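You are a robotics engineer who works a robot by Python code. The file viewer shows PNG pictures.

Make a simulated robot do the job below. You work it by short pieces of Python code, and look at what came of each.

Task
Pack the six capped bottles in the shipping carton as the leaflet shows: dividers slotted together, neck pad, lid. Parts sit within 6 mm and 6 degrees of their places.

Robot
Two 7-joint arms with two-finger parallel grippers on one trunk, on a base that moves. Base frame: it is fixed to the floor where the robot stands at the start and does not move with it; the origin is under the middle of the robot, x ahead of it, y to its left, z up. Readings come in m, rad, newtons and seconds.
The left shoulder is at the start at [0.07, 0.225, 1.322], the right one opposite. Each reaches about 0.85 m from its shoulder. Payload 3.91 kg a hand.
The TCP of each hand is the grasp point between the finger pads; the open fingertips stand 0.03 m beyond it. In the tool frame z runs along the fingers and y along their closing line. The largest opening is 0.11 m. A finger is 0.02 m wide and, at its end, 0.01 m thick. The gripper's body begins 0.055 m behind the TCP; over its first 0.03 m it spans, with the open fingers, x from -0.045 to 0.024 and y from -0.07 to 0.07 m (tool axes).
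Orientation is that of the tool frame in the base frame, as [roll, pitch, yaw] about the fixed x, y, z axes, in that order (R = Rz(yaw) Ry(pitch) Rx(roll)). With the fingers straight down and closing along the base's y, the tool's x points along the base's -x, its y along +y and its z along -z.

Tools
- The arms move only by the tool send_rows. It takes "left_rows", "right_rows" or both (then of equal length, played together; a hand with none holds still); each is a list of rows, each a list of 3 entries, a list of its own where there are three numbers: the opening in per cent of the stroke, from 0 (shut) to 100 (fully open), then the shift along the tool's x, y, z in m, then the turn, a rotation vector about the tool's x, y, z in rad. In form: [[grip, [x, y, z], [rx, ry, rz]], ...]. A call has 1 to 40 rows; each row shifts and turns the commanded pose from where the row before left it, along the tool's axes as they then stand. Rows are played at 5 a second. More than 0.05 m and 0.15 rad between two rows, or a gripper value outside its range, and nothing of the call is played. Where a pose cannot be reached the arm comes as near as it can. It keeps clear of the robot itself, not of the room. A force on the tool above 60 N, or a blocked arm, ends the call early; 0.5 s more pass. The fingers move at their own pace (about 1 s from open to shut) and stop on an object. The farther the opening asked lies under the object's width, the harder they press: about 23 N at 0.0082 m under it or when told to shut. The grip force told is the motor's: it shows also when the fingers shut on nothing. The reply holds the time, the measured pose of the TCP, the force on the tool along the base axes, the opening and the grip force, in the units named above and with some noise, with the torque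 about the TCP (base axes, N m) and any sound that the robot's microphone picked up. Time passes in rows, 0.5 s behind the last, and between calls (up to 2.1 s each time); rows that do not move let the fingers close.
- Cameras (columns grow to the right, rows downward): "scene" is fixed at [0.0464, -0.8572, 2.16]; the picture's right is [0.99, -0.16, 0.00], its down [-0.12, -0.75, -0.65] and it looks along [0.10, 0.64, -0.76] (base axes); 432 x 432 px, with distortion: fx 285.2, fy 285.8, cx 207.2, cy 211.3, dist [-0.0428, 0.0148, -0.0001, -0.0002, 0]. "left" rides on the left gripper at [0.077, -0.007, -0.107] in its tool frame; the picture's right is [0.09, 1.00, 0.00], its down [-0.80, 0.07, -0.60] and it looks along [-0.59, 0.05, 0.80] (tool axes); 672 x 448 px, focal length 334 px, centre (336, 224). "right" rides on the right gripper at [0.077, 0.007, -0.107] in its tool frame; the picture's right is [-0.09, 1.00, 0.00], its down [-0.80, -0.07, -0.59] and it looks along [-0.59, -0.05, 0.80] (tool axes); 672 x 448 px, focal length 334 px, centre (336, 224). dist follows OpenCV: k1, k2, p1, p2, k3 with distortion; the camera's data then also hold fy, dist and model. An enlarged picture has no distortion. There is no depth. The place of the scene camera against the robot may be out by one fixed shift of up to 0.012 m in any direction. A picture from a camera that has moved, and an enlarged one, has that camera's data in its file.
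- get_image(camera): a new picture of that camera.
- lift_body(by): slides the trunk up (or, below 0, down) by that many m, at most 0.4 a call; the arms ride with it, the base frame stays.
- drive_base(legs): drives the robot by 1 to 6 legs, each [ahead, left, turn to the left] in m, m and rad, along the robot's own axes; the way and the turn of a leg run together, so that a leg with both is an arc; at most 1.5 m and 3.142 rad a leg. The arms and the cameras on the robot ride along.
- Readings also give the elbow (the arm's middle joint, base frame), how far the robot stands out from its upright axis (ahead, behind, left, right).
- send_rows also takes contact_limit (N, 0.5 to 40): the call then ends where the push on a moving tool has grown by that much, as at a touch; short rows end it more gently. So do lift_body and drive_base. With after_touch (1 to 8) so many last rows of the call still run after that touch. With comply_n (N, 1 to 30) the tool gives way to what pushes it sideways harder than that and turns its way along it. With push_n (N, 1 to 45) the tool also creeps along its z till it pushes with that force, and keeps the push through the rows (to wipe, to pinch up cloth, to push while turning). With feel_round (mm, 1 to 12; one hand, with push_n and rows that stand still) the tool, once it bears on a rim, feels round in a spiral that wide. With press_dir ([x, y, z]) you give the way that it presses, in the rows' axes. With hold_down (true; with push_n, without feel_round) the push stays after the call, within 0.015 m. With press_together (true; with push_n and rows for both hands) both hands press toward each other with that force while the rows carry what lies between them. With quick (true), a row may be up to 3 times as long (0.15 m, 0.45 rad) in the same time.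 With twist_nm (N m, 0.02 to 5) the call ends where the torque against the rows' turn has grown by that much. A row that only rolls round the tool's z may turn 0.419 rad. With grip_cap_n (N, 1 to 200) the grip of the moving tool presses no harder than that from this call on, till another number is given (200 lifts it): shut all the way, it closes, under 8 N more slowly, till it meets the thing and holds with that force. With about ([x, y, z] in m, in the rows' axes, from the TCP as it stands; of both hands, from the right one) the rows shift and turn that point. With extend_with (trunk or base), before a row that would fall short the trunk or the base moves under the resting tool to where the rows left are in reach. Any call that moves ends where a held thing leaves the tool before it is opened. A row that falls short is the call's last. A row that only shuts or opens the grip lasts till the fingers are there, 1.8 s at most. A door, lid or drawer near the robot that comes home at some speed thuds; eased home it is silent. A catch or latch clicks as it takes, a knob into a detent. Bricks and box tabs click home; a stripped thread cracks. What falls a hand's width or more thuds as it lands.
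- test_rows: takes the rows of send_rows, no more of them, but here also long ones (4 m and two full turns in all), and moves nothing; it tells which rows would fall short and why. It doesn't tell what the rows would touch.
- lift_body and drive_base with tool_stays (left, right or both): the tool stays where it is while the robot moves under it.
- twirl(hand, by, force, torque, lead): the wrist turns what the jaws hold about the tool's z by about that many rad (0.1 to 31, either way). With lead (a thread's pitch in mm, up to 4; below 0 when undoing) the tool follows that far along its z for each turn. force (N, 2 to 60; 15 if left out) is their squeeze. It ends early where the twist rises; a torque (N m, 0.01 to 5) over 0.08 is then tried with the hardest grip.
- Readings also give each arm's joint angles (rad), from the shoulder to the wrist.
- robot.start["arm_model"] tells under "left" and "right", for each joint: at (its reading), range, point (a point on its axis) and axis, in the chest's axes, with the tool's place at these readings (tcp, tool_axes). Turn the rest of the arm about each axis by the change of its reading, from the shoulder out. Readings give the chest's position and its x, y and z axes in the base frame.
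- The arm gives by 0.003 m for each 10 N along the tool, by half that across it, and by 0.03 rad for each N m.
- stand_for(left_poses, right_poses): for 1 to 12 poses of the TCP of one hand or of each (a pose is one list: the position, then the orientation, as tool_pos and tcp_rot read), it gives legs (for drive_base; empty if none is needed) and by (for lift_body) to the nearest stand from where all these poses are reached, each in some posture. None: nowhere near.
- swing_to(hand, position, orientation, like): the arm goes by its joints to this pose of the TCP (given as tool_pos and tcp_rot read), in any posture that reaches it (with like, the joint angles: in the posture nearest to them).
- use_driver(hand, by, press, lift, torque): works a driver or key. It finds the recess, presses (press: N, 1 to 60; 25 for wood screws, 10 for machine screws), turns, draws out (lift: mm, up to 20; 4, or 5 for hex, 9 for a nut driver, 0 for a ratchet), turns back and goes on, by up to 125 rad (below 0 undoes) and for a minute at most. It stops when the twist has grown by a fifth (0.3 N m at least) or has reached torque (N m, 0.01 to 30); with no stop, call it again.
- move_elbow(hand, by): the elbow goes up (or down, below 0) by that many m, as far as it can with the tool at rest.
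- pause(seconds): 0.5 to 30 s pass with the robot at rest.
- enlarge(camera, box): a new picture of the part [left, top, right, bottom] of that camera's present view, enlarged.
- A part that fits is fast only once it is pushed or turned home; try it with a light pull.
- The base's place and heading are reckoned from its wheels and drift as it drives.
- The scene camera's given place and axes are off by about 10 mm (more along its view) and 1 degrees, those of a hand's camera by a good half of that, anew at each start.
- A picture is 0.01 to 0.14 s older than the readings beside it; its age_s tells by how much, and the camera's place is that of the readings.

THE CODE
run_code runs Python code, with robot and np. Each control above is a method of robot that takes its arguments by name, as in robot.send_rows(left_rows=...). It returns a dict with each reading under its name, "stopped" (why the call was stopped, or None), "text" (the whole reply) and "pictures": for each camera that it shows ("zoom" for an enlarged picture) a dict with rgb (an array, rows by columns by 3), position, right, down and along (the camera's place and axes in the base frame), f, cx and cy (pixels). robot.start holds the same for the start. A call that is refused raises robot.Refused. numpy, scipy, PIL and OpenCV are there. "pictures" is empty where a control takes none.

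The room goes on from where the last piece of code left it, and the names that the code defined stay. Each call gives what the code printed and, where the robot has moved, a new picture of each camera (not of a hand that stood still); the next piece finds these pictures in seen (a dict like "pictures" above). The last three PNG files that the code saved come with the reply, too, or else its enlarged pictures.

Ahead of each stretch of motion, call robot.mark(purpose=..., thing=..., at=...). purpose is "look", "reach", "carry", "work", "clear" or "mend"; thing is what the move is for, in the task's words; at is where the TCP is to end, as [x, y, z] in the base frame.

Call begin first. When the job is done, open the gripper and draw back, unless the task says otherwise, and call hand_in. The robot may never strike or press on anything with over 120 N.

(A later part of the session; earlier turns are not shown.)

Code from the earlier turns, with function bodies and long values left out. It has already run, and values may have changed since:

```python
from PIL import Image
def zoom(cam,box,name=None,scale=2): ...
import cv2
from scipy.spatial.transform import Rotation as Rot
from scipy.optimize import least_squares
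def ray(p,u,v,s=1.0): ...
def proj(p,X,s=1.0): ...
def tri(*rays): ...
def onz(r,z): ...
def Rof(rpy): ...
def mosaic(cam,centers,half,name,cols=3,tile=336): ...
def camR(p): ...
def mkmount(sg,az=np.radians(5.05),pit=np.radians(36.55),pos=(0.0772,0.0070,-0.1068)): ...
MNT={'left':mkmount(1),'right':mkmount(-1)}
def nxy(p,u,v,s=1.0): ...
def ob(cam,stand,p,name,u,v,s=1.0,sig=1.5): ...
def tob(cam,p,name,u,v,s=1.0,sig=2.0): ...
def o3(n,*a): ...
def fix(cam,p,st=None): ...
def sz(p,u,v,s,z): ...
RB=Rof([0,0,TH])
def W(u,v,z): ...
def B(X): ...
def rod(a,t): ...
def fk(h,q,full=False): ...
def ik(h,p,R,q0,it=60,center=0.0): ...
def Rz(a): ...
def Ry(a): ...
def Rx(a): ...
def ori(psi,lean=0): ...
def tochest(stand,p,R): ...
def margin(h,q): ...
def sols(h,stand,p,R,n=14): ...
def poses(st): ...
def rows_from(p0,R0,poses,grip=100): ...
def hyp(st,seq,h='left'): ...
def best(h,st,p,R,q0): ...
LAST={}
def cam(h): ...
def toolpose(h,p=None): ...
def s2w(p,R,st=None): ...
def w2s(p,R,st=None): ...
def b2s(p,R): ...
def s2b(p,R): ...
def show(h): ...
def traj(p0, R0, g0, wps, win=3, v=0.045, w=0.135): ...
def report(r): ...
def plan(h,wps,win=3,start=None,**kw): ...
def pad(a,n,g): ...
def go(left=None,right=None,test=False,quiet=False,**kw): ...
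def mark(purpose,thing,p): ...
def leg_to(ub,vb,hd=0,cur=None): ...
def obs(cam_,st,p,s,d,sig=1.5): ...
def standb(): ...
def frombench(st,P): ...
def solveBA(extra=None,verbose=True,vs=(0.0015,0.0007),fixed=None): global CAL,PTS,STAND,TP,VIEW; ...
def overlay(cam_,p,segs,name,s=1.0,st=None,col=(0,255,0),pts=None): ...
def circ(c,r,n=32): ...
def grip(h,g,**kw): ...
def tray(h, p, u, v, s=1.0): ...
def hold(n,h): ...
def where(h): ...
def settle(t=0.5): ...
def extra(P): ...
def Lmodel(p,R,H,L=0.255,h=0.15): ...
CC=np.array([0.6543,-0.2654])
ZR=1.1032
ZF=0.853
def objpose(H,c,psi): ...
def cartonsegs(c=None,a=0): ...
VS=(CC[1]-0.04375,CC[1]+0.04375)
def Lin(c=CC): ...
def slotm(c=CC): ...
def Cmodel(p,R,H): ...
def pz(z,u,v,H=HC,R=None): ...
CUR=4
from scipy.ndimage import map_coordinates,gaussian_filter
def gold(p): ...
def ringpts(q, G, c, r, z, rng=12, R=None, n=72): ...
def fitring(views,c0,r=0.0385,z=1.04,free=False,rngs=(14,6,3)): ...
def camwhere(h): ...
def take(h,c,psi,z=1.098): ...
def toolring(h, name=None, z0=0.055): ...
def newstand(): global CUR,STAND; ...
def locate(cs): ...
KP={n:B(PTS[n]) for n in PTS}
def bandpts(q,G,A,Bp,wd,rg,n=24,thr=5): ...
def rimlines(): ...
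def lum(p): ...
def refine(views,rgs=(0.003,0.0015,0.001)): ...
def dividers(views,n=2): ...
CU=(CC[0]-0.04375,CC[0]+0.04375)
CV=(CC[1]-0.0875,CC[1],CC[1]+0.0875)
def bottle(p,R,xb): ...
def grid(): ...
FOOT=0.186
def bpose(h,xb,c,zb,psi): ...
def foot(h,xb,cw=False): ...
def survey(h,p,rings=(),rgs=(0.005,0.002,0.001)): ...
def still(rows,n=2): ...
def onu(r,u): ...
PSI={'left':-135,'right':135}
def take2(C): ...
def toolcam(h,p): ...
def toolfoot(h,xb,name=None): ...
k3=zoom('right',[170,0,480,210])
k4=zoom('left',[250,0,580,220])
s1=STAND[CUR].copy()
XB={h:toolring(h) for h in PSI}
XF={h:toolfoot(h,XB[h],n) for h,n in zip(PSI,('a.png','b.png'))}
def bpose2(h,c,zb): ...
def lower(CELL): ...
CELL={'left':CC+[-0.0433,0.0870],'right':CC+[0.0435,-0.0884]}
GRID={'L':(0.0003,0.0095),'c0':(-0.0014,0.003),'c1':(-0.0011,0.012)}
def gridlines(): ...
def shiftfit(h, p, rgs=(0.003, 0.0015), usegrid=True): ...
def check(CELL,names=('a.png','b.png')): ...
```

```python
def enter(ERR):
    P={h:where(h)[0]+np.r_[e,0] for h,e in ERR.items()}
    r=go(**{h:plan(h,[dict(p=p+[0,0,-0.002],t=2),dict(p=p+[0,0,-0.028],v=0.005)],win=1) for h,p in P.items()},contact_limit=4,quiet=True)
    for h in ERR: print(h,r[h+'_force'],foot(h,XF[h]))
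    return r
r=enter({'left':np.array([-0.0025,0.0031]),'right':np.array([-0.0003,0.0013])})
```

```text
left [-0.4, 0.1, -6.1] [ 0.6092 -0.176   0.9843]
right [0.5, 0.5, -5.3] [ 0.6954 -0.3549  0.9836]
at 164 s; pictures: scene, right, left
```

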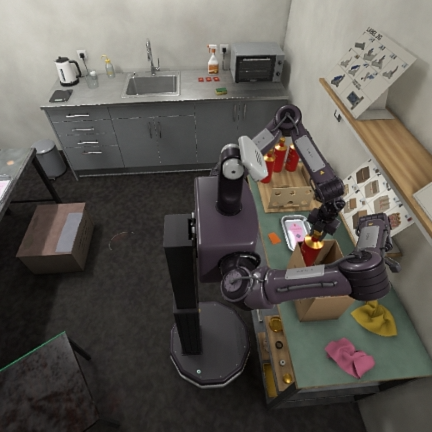

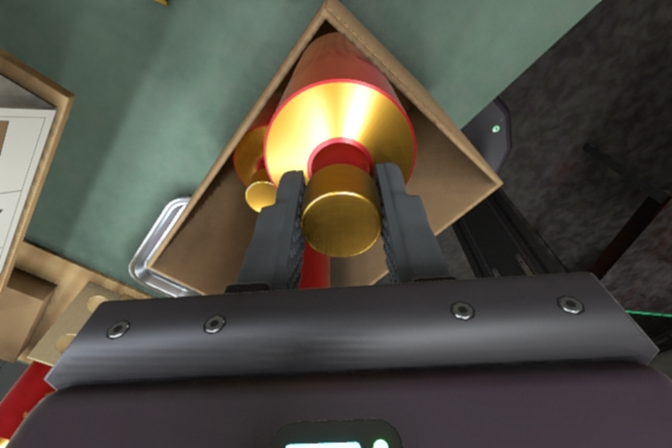

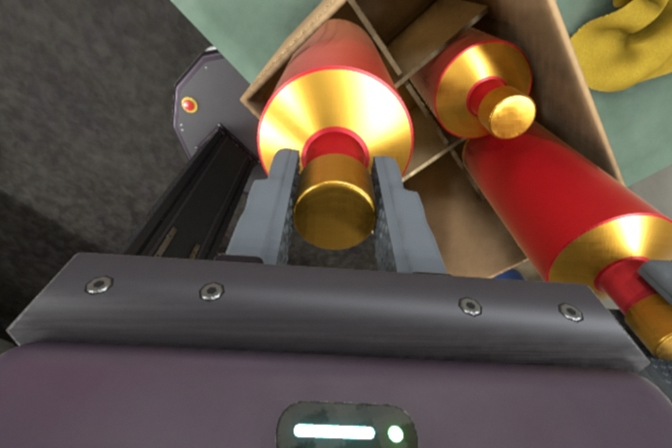

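```python
def seat(H,dv=None):
    rows={}
    for h in H:
        p,_=where(h); f=foot(h,XF[h]); d=np.r_[dv[h],0] if dv else np.zeros(3)
        rows[h]=still(plan(h,[dict(p=p+d+[0,0,ZF+0.008-f[2]],v=0.016),dict(p=p+d+[0,0,ZF-0.0025-f[2]],v=0.003)],win=2),1)
    r=go(**rows,quiet=True)
    for h in H: print(h,r[h+'_force'],foot(h,XF[h])); toolring(h)
    return r
r=seat(PSI)
a=zoom('scene',[285,235,365,315]); overlay('scene',a,cartonsegs(),'a.png',2.2);
```

```text
left [0.8, -1.1, -4.3] [ 0.6085 -0.1779  0.8529]
left ring in tool [-0.0007  0.0001  0.0551] 59 0.0038243114502956033
right [-0.2, 1.6, -1.7] [ 0.6969 -0.3537  0.8521]
right ring in tool [ 0.0006 -0.0003  0.0562] 37 0.004848938967884353
at 167 s; pictures: scene, right, left, a.png
```

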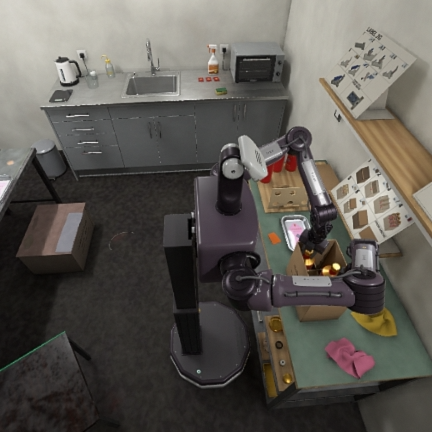

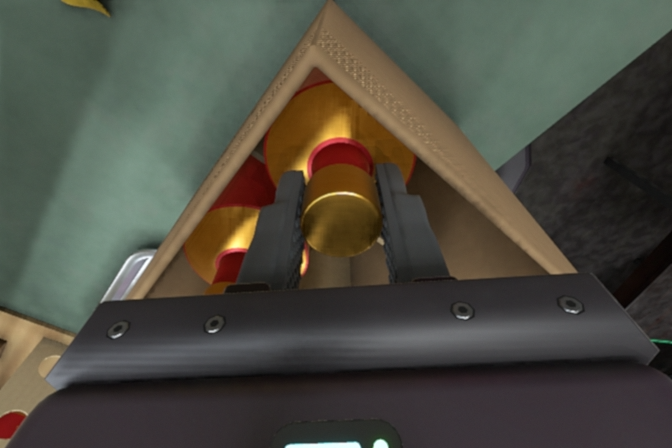

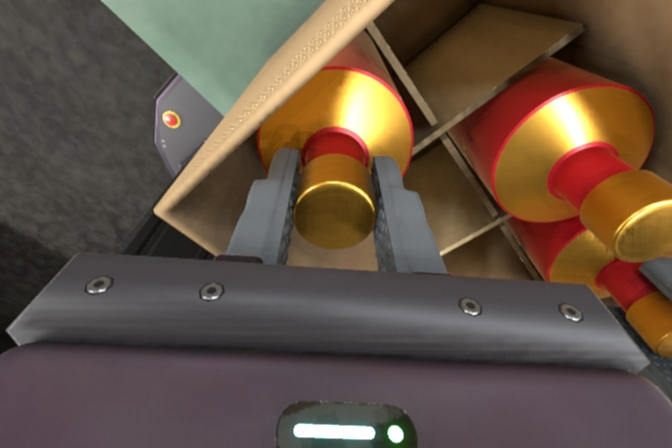

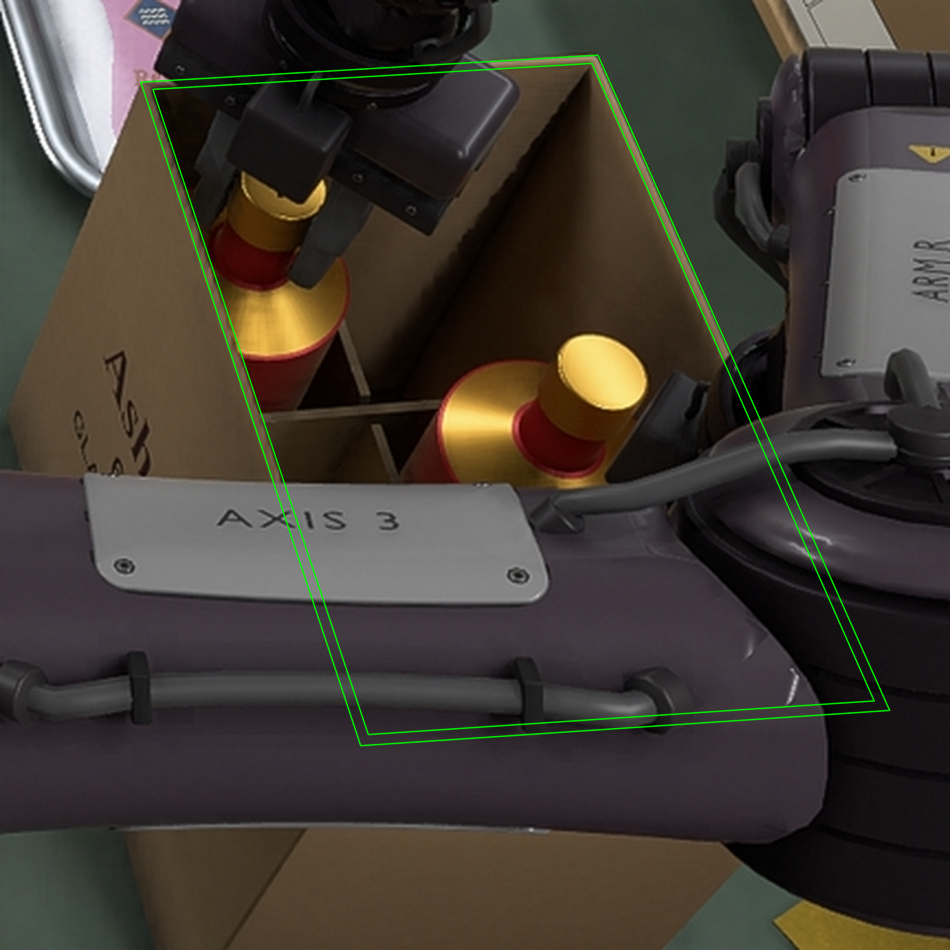

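```python
pL,_=where('left'); pR,_=where('right'); vb=standb()[1]
mark('clear','bottles',[0.60,vb-0.11,1.21])
r=go([[42.,[0,0,0],[0,0,0]]],[[42.,[0,0,0],[0,0,0]]],quiet=True)
L=still(plan('left',[dict(p=pL+[0,0,0.075],v=0.022),dict(p=[0.70,vb+0.11,1.21],R=ori(-135),g=55,v=0.03)]))
Rr=still(plan('right',[dict(p=pR+[0,0,0.075],v=0.022),dict(p=[0.62,vb-0.11,1.21],R=ori(135),g=55,v=0.03)]))
r=go(L,Rr,quiet=True)
CELLS=[np.array([CU[1],CV[1]]),np.array([CU[0],CV[2]]),np.array([CU[1],CV[0]])]
k4=zoom('left',[100,0,560,290]); k3=zoom('right',[20,0,480,290])
keep=STAND[CUR].copy()
survey('left',k4,CELLS); overlay('left',k4,cartonsegs()+grid()+[circ([*c,1.0388],0.0386) for c in CELLS],'a.png',1.8); STAND[CUR]=keep
survey('right',k3,CELLS); overlay('right',k3,cartonsegs()+grid()+[circ([*c,1.0388],0.0386) for c in CELLS],'b.png',1.8); STAND[CUR]=keep
if not r.get('stopped'):
    mark('reach','bottles',[0.62,0.47,1.21])
    r=robot.drive_base(legs=[leg_to(0.17,0.58)]); LAST.update(r); print(r['stopped']); settle(); show('left'); show('right')
    t1=cam('left'); t2=cam('right')
```

```text
left rim shift [-0.416   1.2982 -0.7818] [23, 0, 1, 19] med 0.09 | rim shift [-0.0168  0.0262 -0.0649] [23, 0, 1, 17] med 0.08
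  L left offset mm 0.92 slope 0.0121 n 21 med 0.04 range -0.062..0.109
  c0 left offset mm -0.21 slope 0.0030 n 21 med 0.06 range -0.075..0.002
  c1 left offset mm -0.48 slope 0.0156 n 15 med 0.04 range -0.025..0.075
  ring off mm [1.1 1.8] 19 0.01
  ring off mm [ 0.9 -0.1] 17 0.02
  ring off mm [-0.9 -0.7] 1 0.0
right rim shift [-1.2009  1.6717 -1.0381] [20, 16, 17, 13] med 0.25 | rim shift [-0.0124  0.0214  0.0871] [20, 17, 15, 12] med 0.22
  L right offset mm 0.08 slope 0.0115 n 28 med 0.04 range -0.109..0.115
  c0 right offset mm -2.09 slope 0.0085 n 23 med 0.03 range -0.075..0.033
  c1 right offset mm -1.75 slope 0.0172 n 9 med 0.07 range -0.072..0.006
  ring off mm [0.5 0.9] 29 0.26
  ring off mm [-0.4 -2.2] 6 0.05
  ring off mm [-3.1 -0.6] 19 0.06
None
left bench [0.7095 0.6786 1.2105] psi -134.67 z-axis [ 0.0018  0.0015 -1.    ]
right bench [0.6279 0.457  1.2082] psi 134.89 z-axis [-0.0003  0.002  -1.    ]
at 178 s; pictures: scene, right, left, a.png, b.png
```

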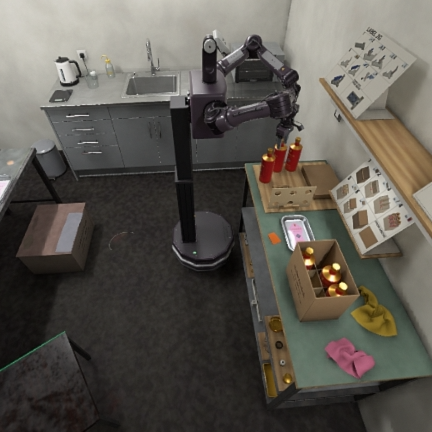

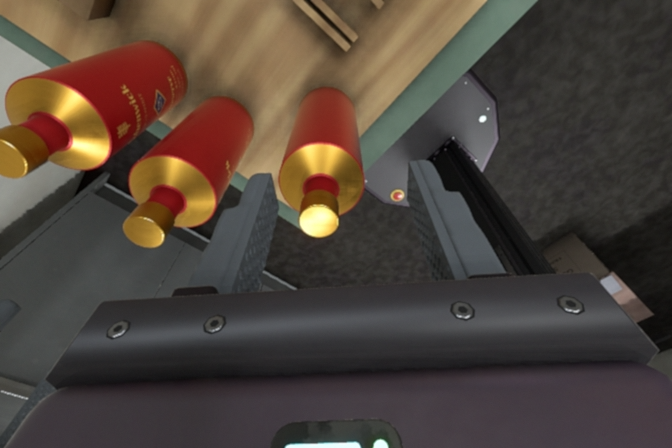

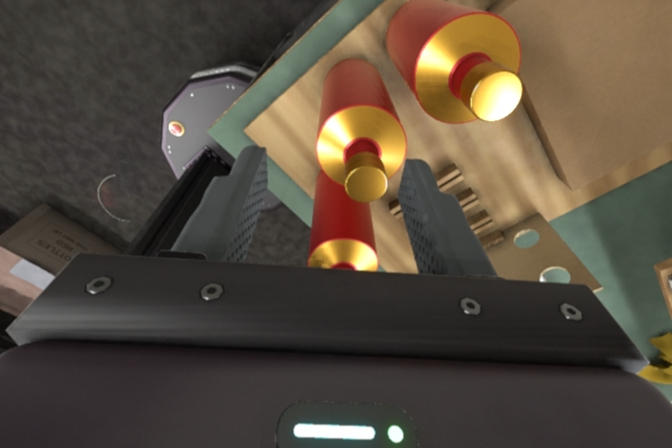

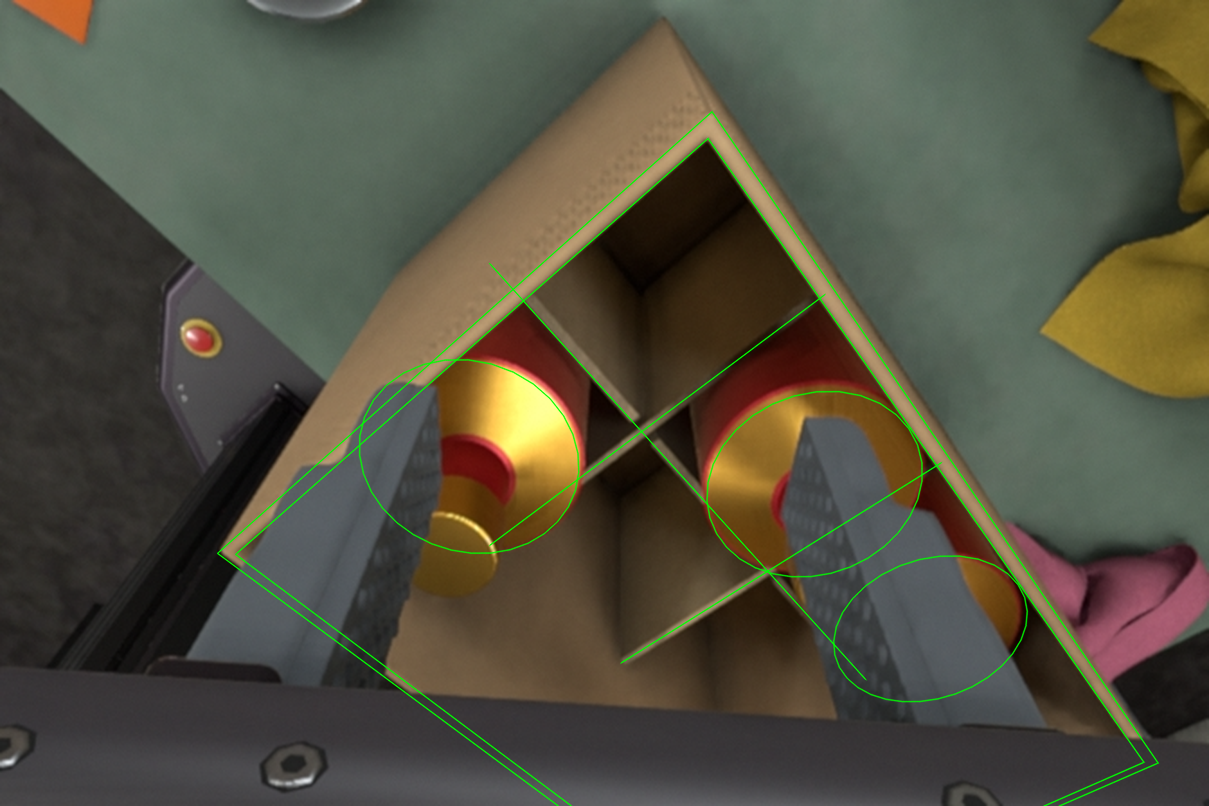

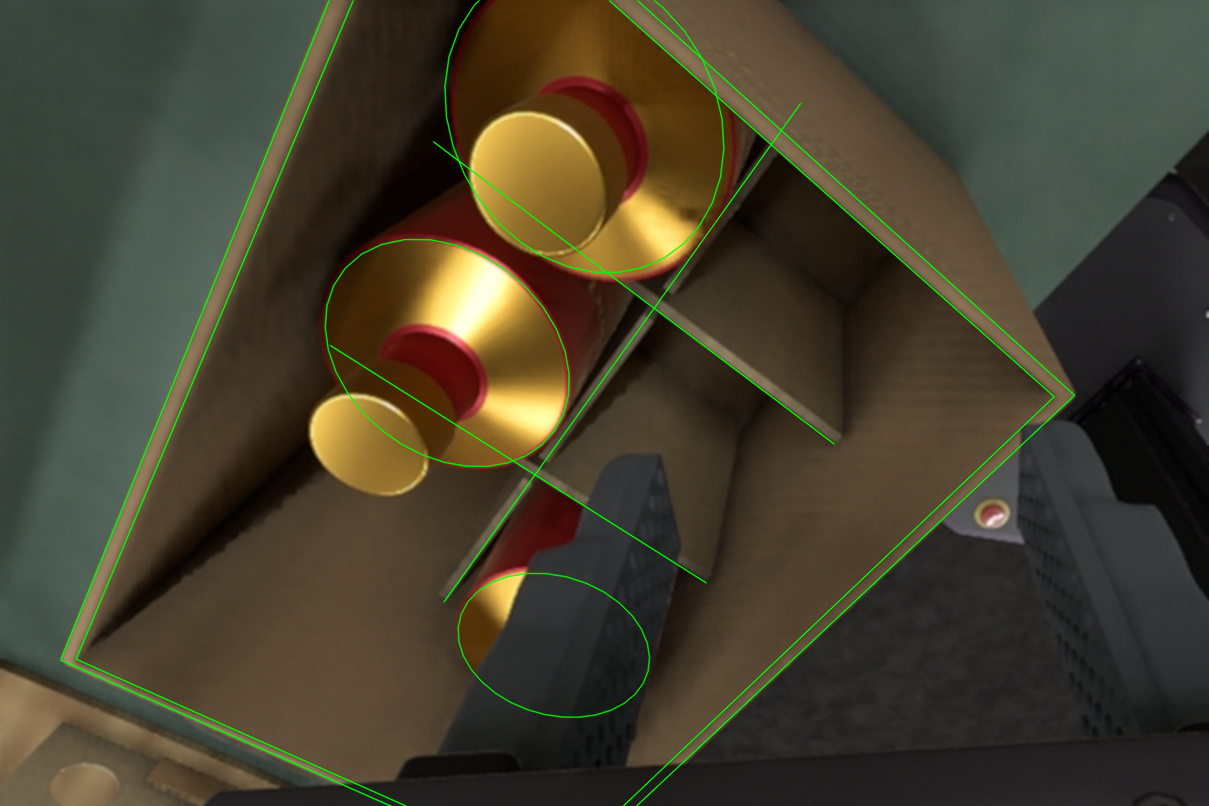

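```python
GRID={'L':(0.0004,0.0118),'c0':(-0.0012,0.006),'c1':(-0.0011,0.016)}
newstand()
locate([('right',t2,1,KP['cap00'],318,220),('right',t2,1,KP['cap11'],144,231),('left',t1,1,KP['cap11'],366,184),('left',t1,1,KP['cap21'],496,96)])
a=zoom('left',[300,0,570,180]); b=zoom('right',[200,70,470,250])
bl=fitring([('left',a,None)],KP['cap21'],0.0386,1.043,rngs=(25,6,3)); br=fitring([('right',b,None)],KP['cap00'],0.0386,1.043,rngs=(25,6,3)); print(bl,br)
print(standb())
L=still(plan('left',[dict(p=[0.755,0.655,1.16],R=ori(-135),v=0.02),dict(p=[*bl[0][:2],1.147],v=0.015)]))
Rr=still(plan('right',[dict(p=[*br[0][:2],1.175],R=ori(135),v=0.025),dict(p=[*br[0][:2],1.147],v=0.015)]))
go(L,Rr,test=True)
mark('reach','bottles',[*br[0][:2],1.098])
r=go(L,Rr,quiet=True); show('left');show('right'); print(r['left_force'],r['right_force'],r['left_opening'])
a=zoom('left',[200,0,480,200]); b=zoom('right',[200,10,480,210])
bl=fitring([('left',a,None)],bl[0],0.0386,1.043,rngs=(25,6,3)); br=fitring([('right',b,None)],br[0],0.0386,1.043,rngs=(25,6,3)); print(bl,br)
print(camwhere('left')[0],camwhere('right')[0])
```

```text
stand 8 [0.013  0.0058 0.0716] res mm [ 0.5 -0.  -0.5 -0.3  0.1 -0.5 -0.6  0.2]
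(array([0.788 , 0.6363, 0.0386, 1.043 ]), 45, np.float64(0.01019147019395289)) (array([0.5878, 0.5376, 0.0386, 1.043 ]), 44, np.float64(0.09030930307897533))
(np.float64(0.16831735506459986), np.float64(0.5785287627016688), np.float64(0.43238630925226346), np.float64(1.4265))
12 rows; every row is in reach
left bench [0.7877 0.6351 1.1471] psi -134.80 z-axis [ 0.0004 -0.0006 -1.    ]
right bench [0.5886 0.538  1.1463] psi 134.79 z-axis [-0.0021  0.0028 -1.    ]
[0.2, 1.2, -0.2] [0.1, 1.1, 0.7] 0.0606
(array([0.7864, 0.6368, 0.0386, 1.043 ]), 52, np.float64(0.005694606322818874)) (array([0.5881, 0.5396, 0.0386, 1.043 ]), 46, np.float64(0.1205333972180006))
[0.7865 0.6351 1.1472] [0.5887 0.5383 1.1468]
at 181 s; pictures: scene, right, left, 441_zoom.png, 448_zoom.png, 449_zoom.png
```

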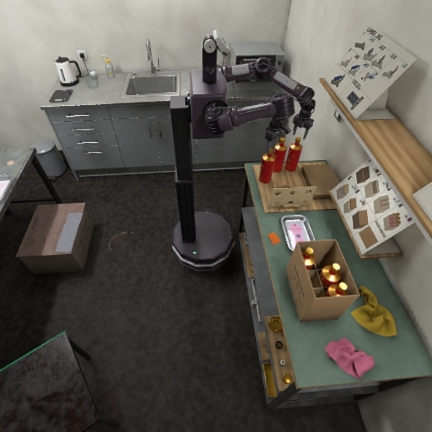

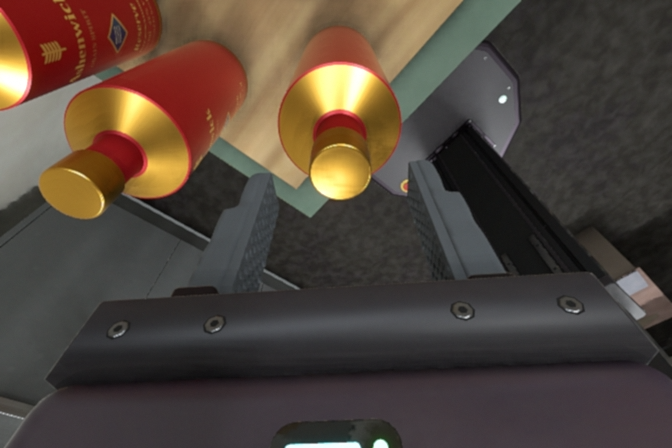

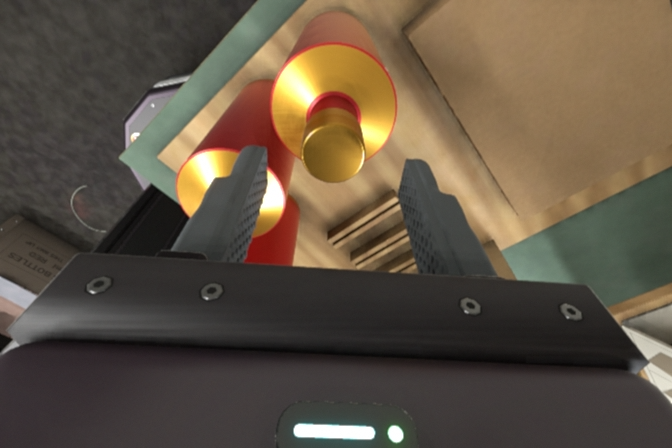

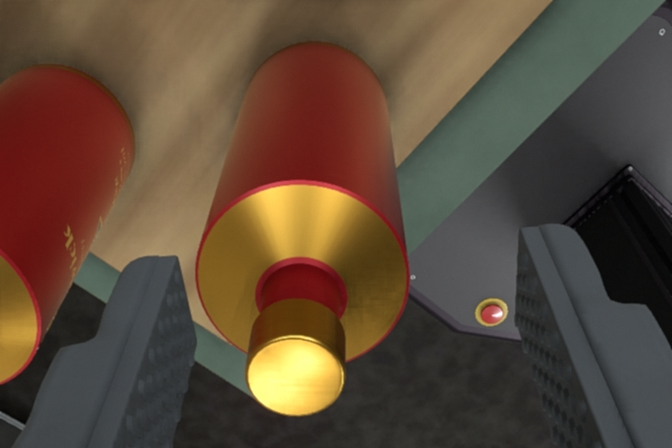

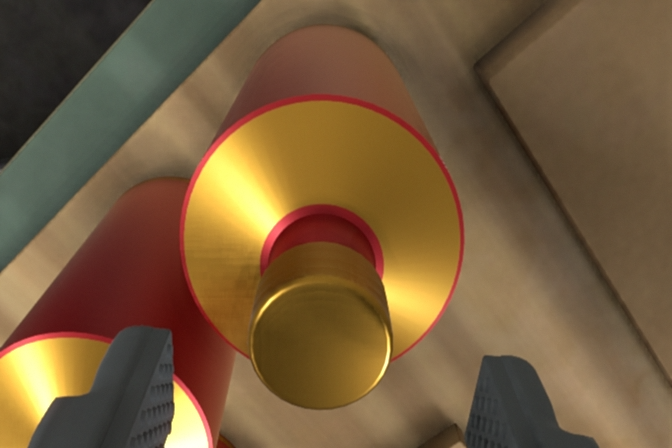

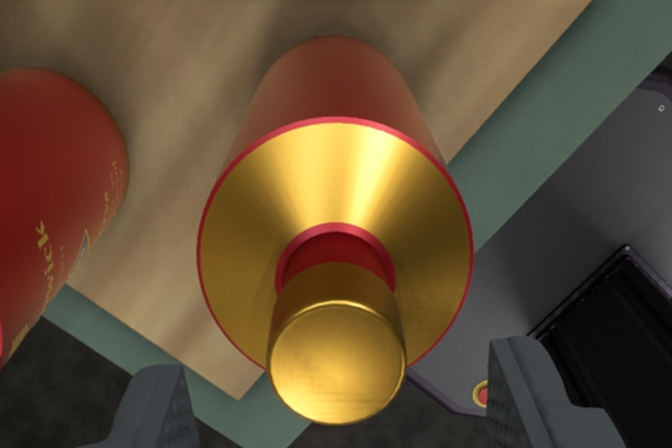

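```python
X0=take2({'left':bl[0],'right':br[0]})
pL,_=where('left'); pR,_=where('right'); vb=standb()[1]
wl=[dict(p=pL+[0,0.003,0.015],v=0.01),dict(p=[0.78,0.69,1.13],v=0.025),dict(p=[0.745,0.728,1.18],v=0.03),dict(p=[0.735,0.725,1.365],v=0.035),dict(p=[0.698,vb+0.0875,1.374],R=ori(-135),v=0.025)]
wr=[dict(p=pR+[0,0,0.03],v=0.012),dict(p=[0.61,vb-0.0875,1.372],R=ori(135),v=0.025)]
L=plan('left',wl);Rr=plan('right',wr); go(L,Rr,test=True)
ok=X0 and all(abs(X0[h][0])<0.003 and 0.05<X0[h][2]<0.06 for h in X0)
if ok:
    mark('carry','bottles',wr[-1]['p'])
    r=go(L,Rr,quiet=True); print(r['left_force'],r['right_force']); pL,_=show('left'); pR,_=show('right')
```

```text
left 0.0313 23.1 [0.9, -0.8, 1.6]
left bench [0.7881 0.6376 1.0989] psi -135.28 z-axis [-0.0017 -0.0006 -1.    ]
right 0.0314 23.0 [-0.7, 0.0, -0.6]
right bench [0.5885 0.5399 1.0981] psi 135.34 z-axis [ 0.0029  0.0016 -1.    ]
left ring in tool [-0.001  -0.0001  0.0564] 88 0.0020542977276286067
right ring in tool [-0.      0.0002  0.0556] 79 0.11149104295613
18 rows; every row is in reach
[-0.9, 0.0, -5.3] [0.8, -0.6, -5.7]
left bench [0.6965 0.6667 1.3733] psi -134.82 z-axis [-0.0032 -0.002  -1.    ]
right bench [0.6107 0.4916 1.3717] psi 134.80 z-axis [-0.0043 -0.0015 -1.    ]
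at 189 s; pictures: scene, right, left, 463_zoom.png, 464_zoom.png
```

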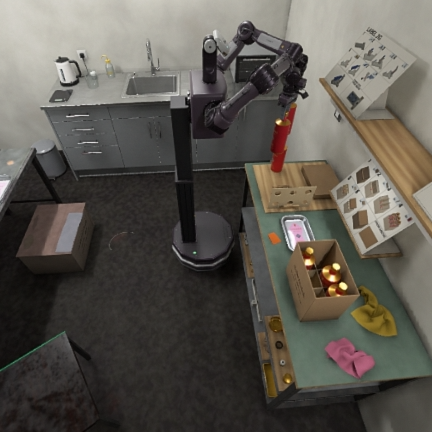

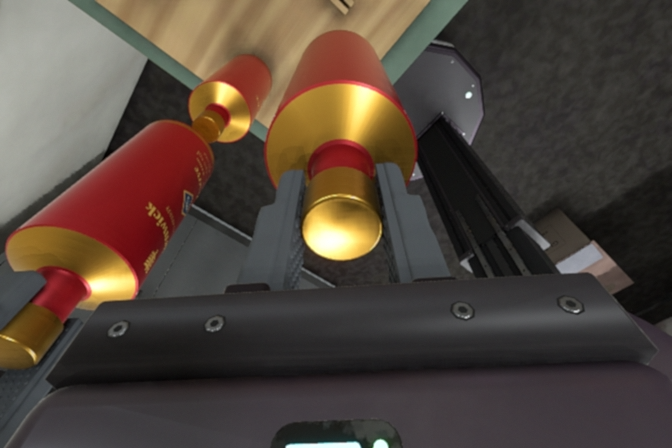

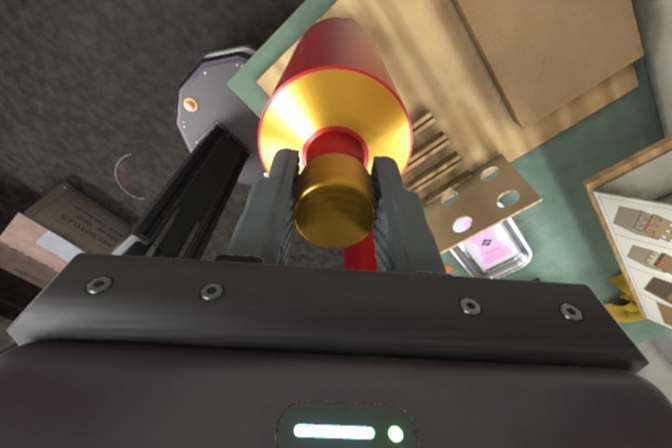

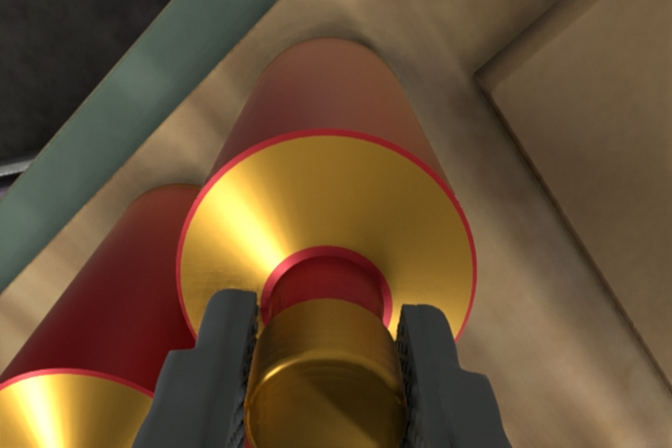

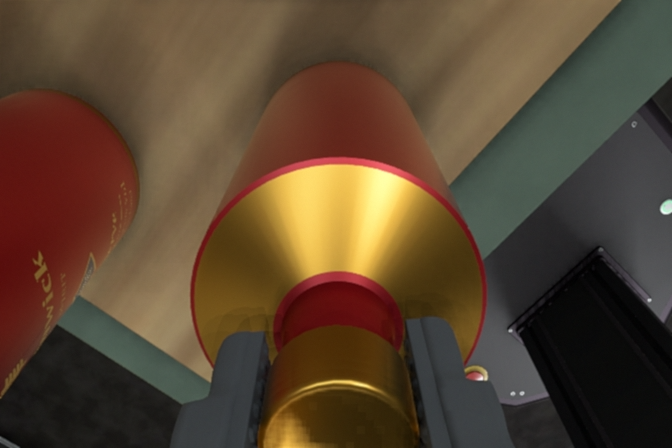

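```python
lid8=zoom('left',[420,0,672,168]); pad8=zoom('left',[400,140,580,260]); lidS=zoom('scene',[285,150,357,222]); padS=zoom('scene',[258,170,330,242])
mark('carry','bottles',[0.61,-0.353,1.372])
r=robot.drive_base(legs=[leg_to(0.165,CC[1]+0.003)]); LAST.update(r); print(r['stopped']); settle(); show('left'); show('right')
newstand()
k4=zoom('left',[200,0,530,220]); k3=zoom('right',[130,0,460,220])
overlay('left',k4,cartonsegs(),'a.png',1.8); overlay('right',k3,cartonsegs(),'b.png',1.8);
```

```text
None
left bench [ 0.6935 -0.1723  1.3729] psi -135.79 z-axis [-0.0033 -0.0012 -1.    ]
right bench [ 0.6044 -0.3451  1.3722] psi 133.73 z-axis [-0.0038  0.0008 -1.    ]
at 194 s; pictures: scene, right, left, a.png, b.png
```

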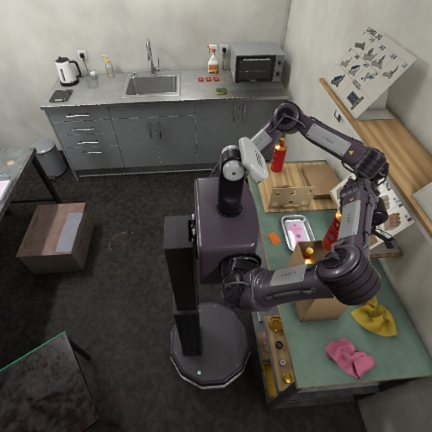

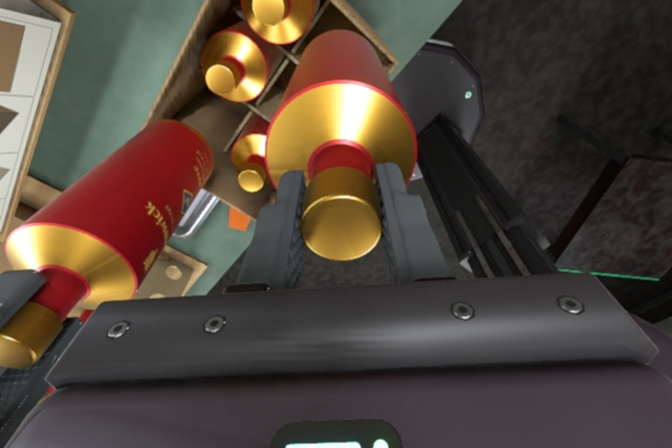

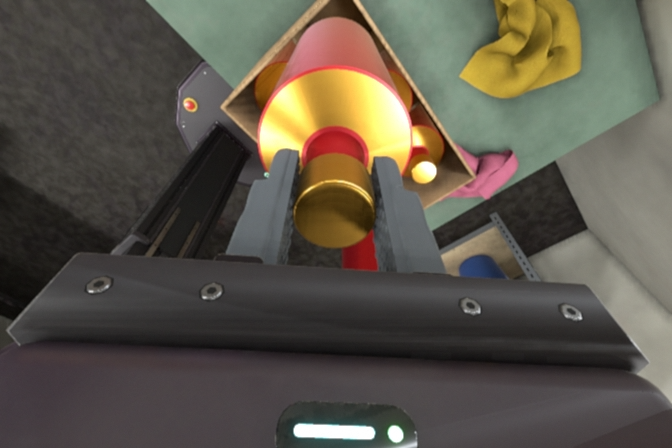

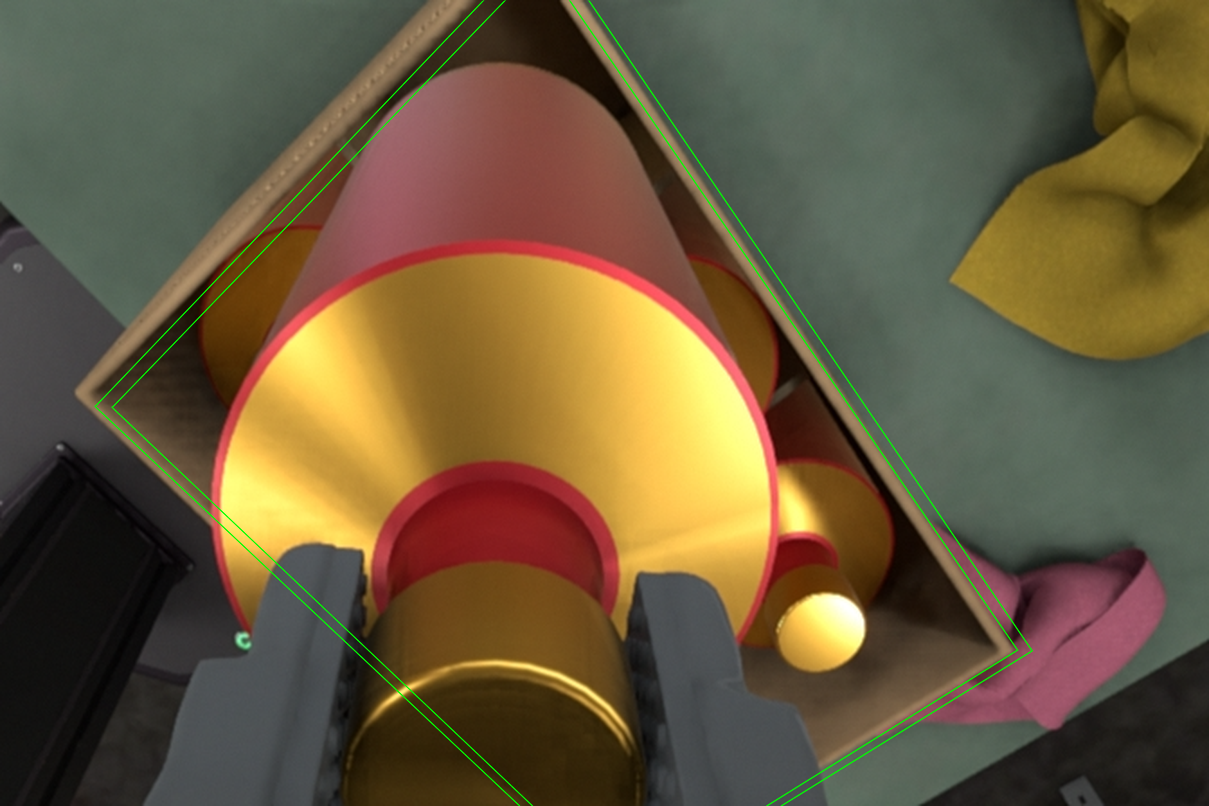

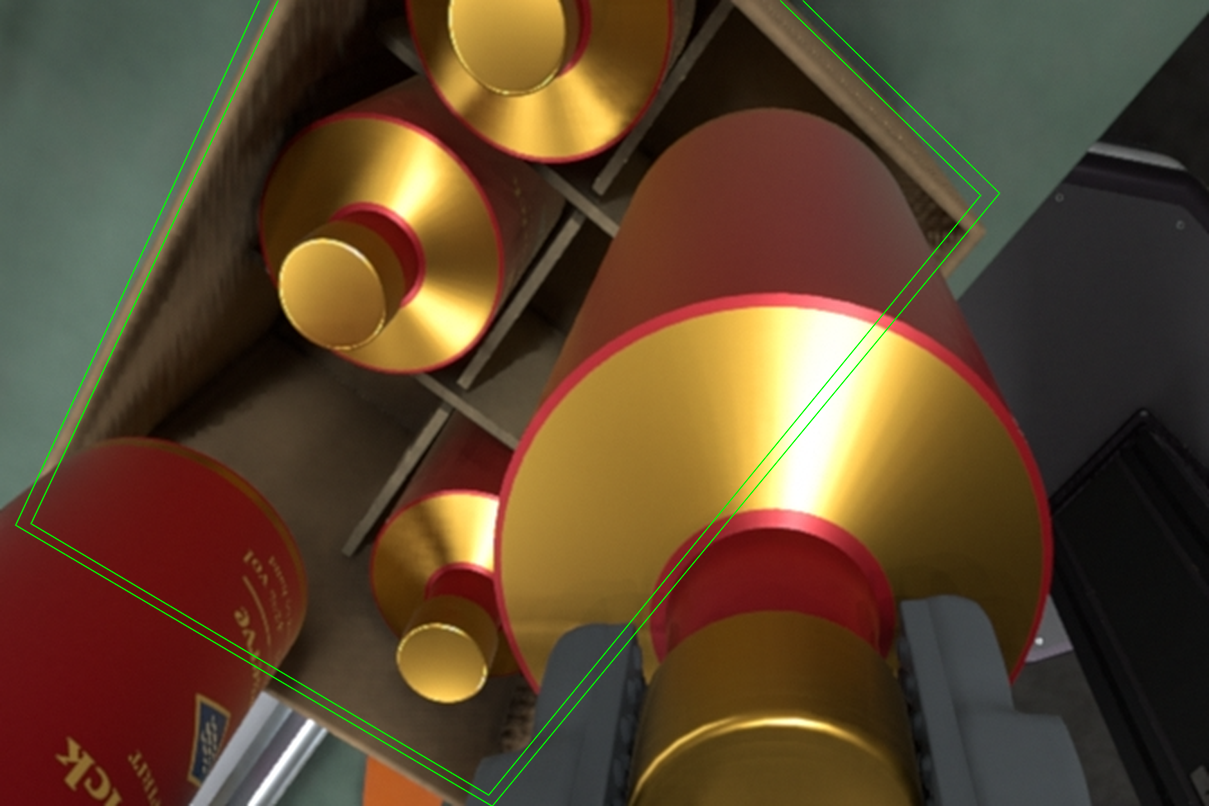

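```python
COR={'nl':[CC[0]-0.0892,CC[1]+0.1331,ZR],'nr':[CC[0]-0.0892,CC[1]-0.1331,ZR],'fl':[CC[0]+0.0892,CC[1]+0.1331,ZR],'fr':[CC[0]+0.0892,CC[1]-0.1331,ZR]}
locate([('left',k4,1.8,COR['nl'],75,391),('left',k4,1.8,COR['fr'],1017,648),('right',k3,1.8,COR['nr'],986,231)])
refine([('left',k4),('right',k3)],(0.002,0.001))
shiftfit('left',k4); shiftfit('right',k3); dividers([('right',k3)])
XB={h:toolring(h) for h in PSI}; XF={h:toolfoot(h,XB[h]) for h in PSI}
for h in PSI: show(h); print(foot(h,XF[h]))
overlay('left',k4,cartonsegs(),'a.png',1.5); overlay('right',k3,cartonsegs()+gridlines(),'b.png',1.5);
```

```text
stand 9 [ 0.0098 -0.0091  0.0853] res mm [-0.3 -1.1 -0.9 -0.3  1.1 -1.6]
rim shift [-0.7612 -1.106  -4.9477] [22, 10, 4, 13, 15, 10, 2, 6] med 0.53
rim shift [-0.09   -0.0717  0.9294] [22, 10, 4, 17, 15, 4, 2, 0] med 0.43
left carton seen shifted mm [-0.2  0. ] [(37, 0.1), (17, 0.2), (7, 1.2), (34, 2.0), 0, (2, 0.2), 0]
right carton seen shifted mm [0.6 2.4] [(25, 0.1), (17, -0.2), (2, -0.3), (10, 0.7), (34, 0.1), (12, -0.4), (12, -0.1)]
  L right offset mm 0.94 slope 0.0109 n 34 med 0.04 range -0.109..0.115
  c0 right offset mm 0.73 slope 0.0105 n 12 med 0.07 range -0.014..0.075
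  c1 right offset mm 1.06 slope 0.0156 n 11 med 0.04 range -0.025..0.014
left ring in tool [-0.0008  0.      0.0563] 88 0.008115462802271711
right ring in tool [ 0.0001 -0.0001  0.0561] 81 0.005723237338370324
left foot in tool [0.0002 0.0004] 50 0.0
right foot in tool [0.0007 0.0007] 50 0.01
left bench [ 0.6948 -0.1768  1.3729] psi -134.77 z-axis [-0.0033 -0.0012 -1.    ]
[ 0.6945 -0.1772  1.1307]
right bench [ 0.6089 -0.3511  1.3722] psi 134.75 z-axis [-0.0038  0.0007 -1.    ]
[ 0.608  -0.352   1.1301]
at 194 s; pictures: a.png, b.png
```

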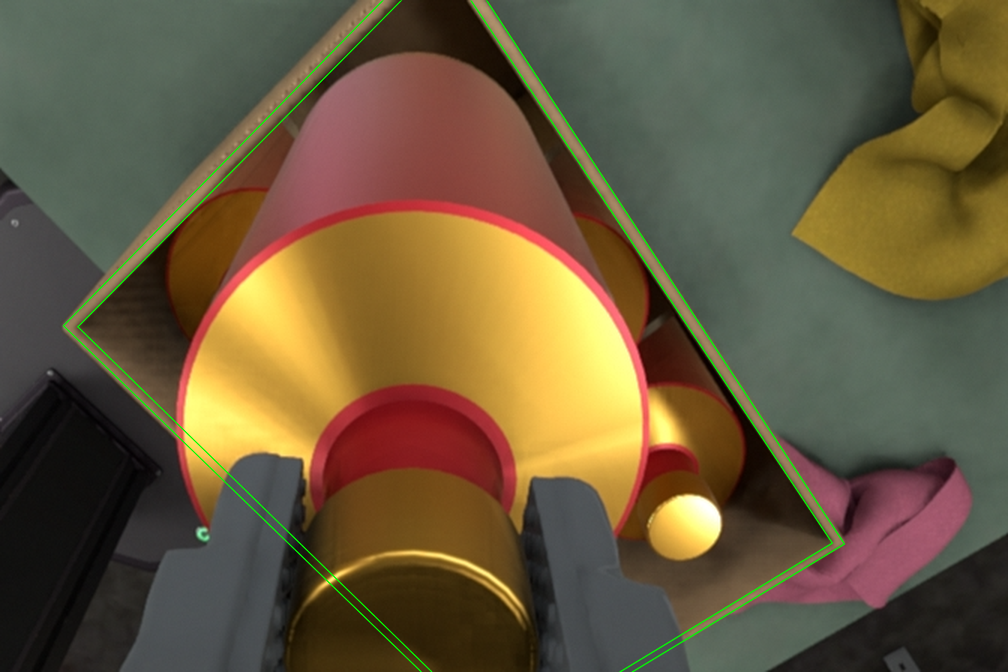

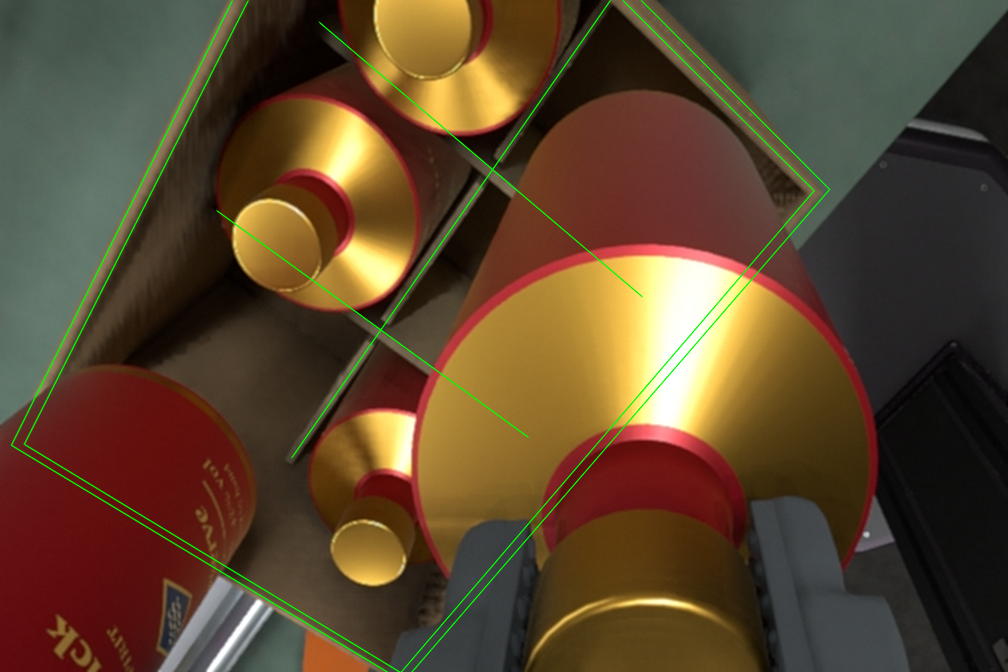

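```python
def nudge(x): STAND[CUR][:2]-=(RB@np.r_[x,0])[:2]
nudge([0.0002,0.0018])
CELL={'left':CC+[0.0443,0.0873],'right':CC+[-0.0440,-0.0882]}
lower(CELL); err=check(CELL)
```

```text
left [-0.3, -0.2, -5.9]
right [0.1, 0.0, -6.2]
left carton seen shifted mm [ 0.5 -1. ] [(40, 0.1), (6, 2.5), (12, 1.4), (38, -0.0), (2, -0.4), (1, -1.9), (2, -0.2)]
left ring in tool [-0.0008  0.      0.0564] 78 0.0035788567128332283
   left foot [ 0.7004 -0.1786  1.0116] needs mm [-1.3 -0.5]
right carton seen shifted mm [ 0.1 -0.9] [0, (20, 1.2), (3, -0.6), (3, 1.8), (33, 0.0), (12, -0.2), (14, 0.1)]
right ring in tool [ 0.0002 -0.0001  0.0561] 86 0.0023332960416601323
   right foot [ 0.6098 -0.355   1.0115] needs mm [0.6 0.5]
at 198 s; pictures: scene, right, left, a.png, b.png
```

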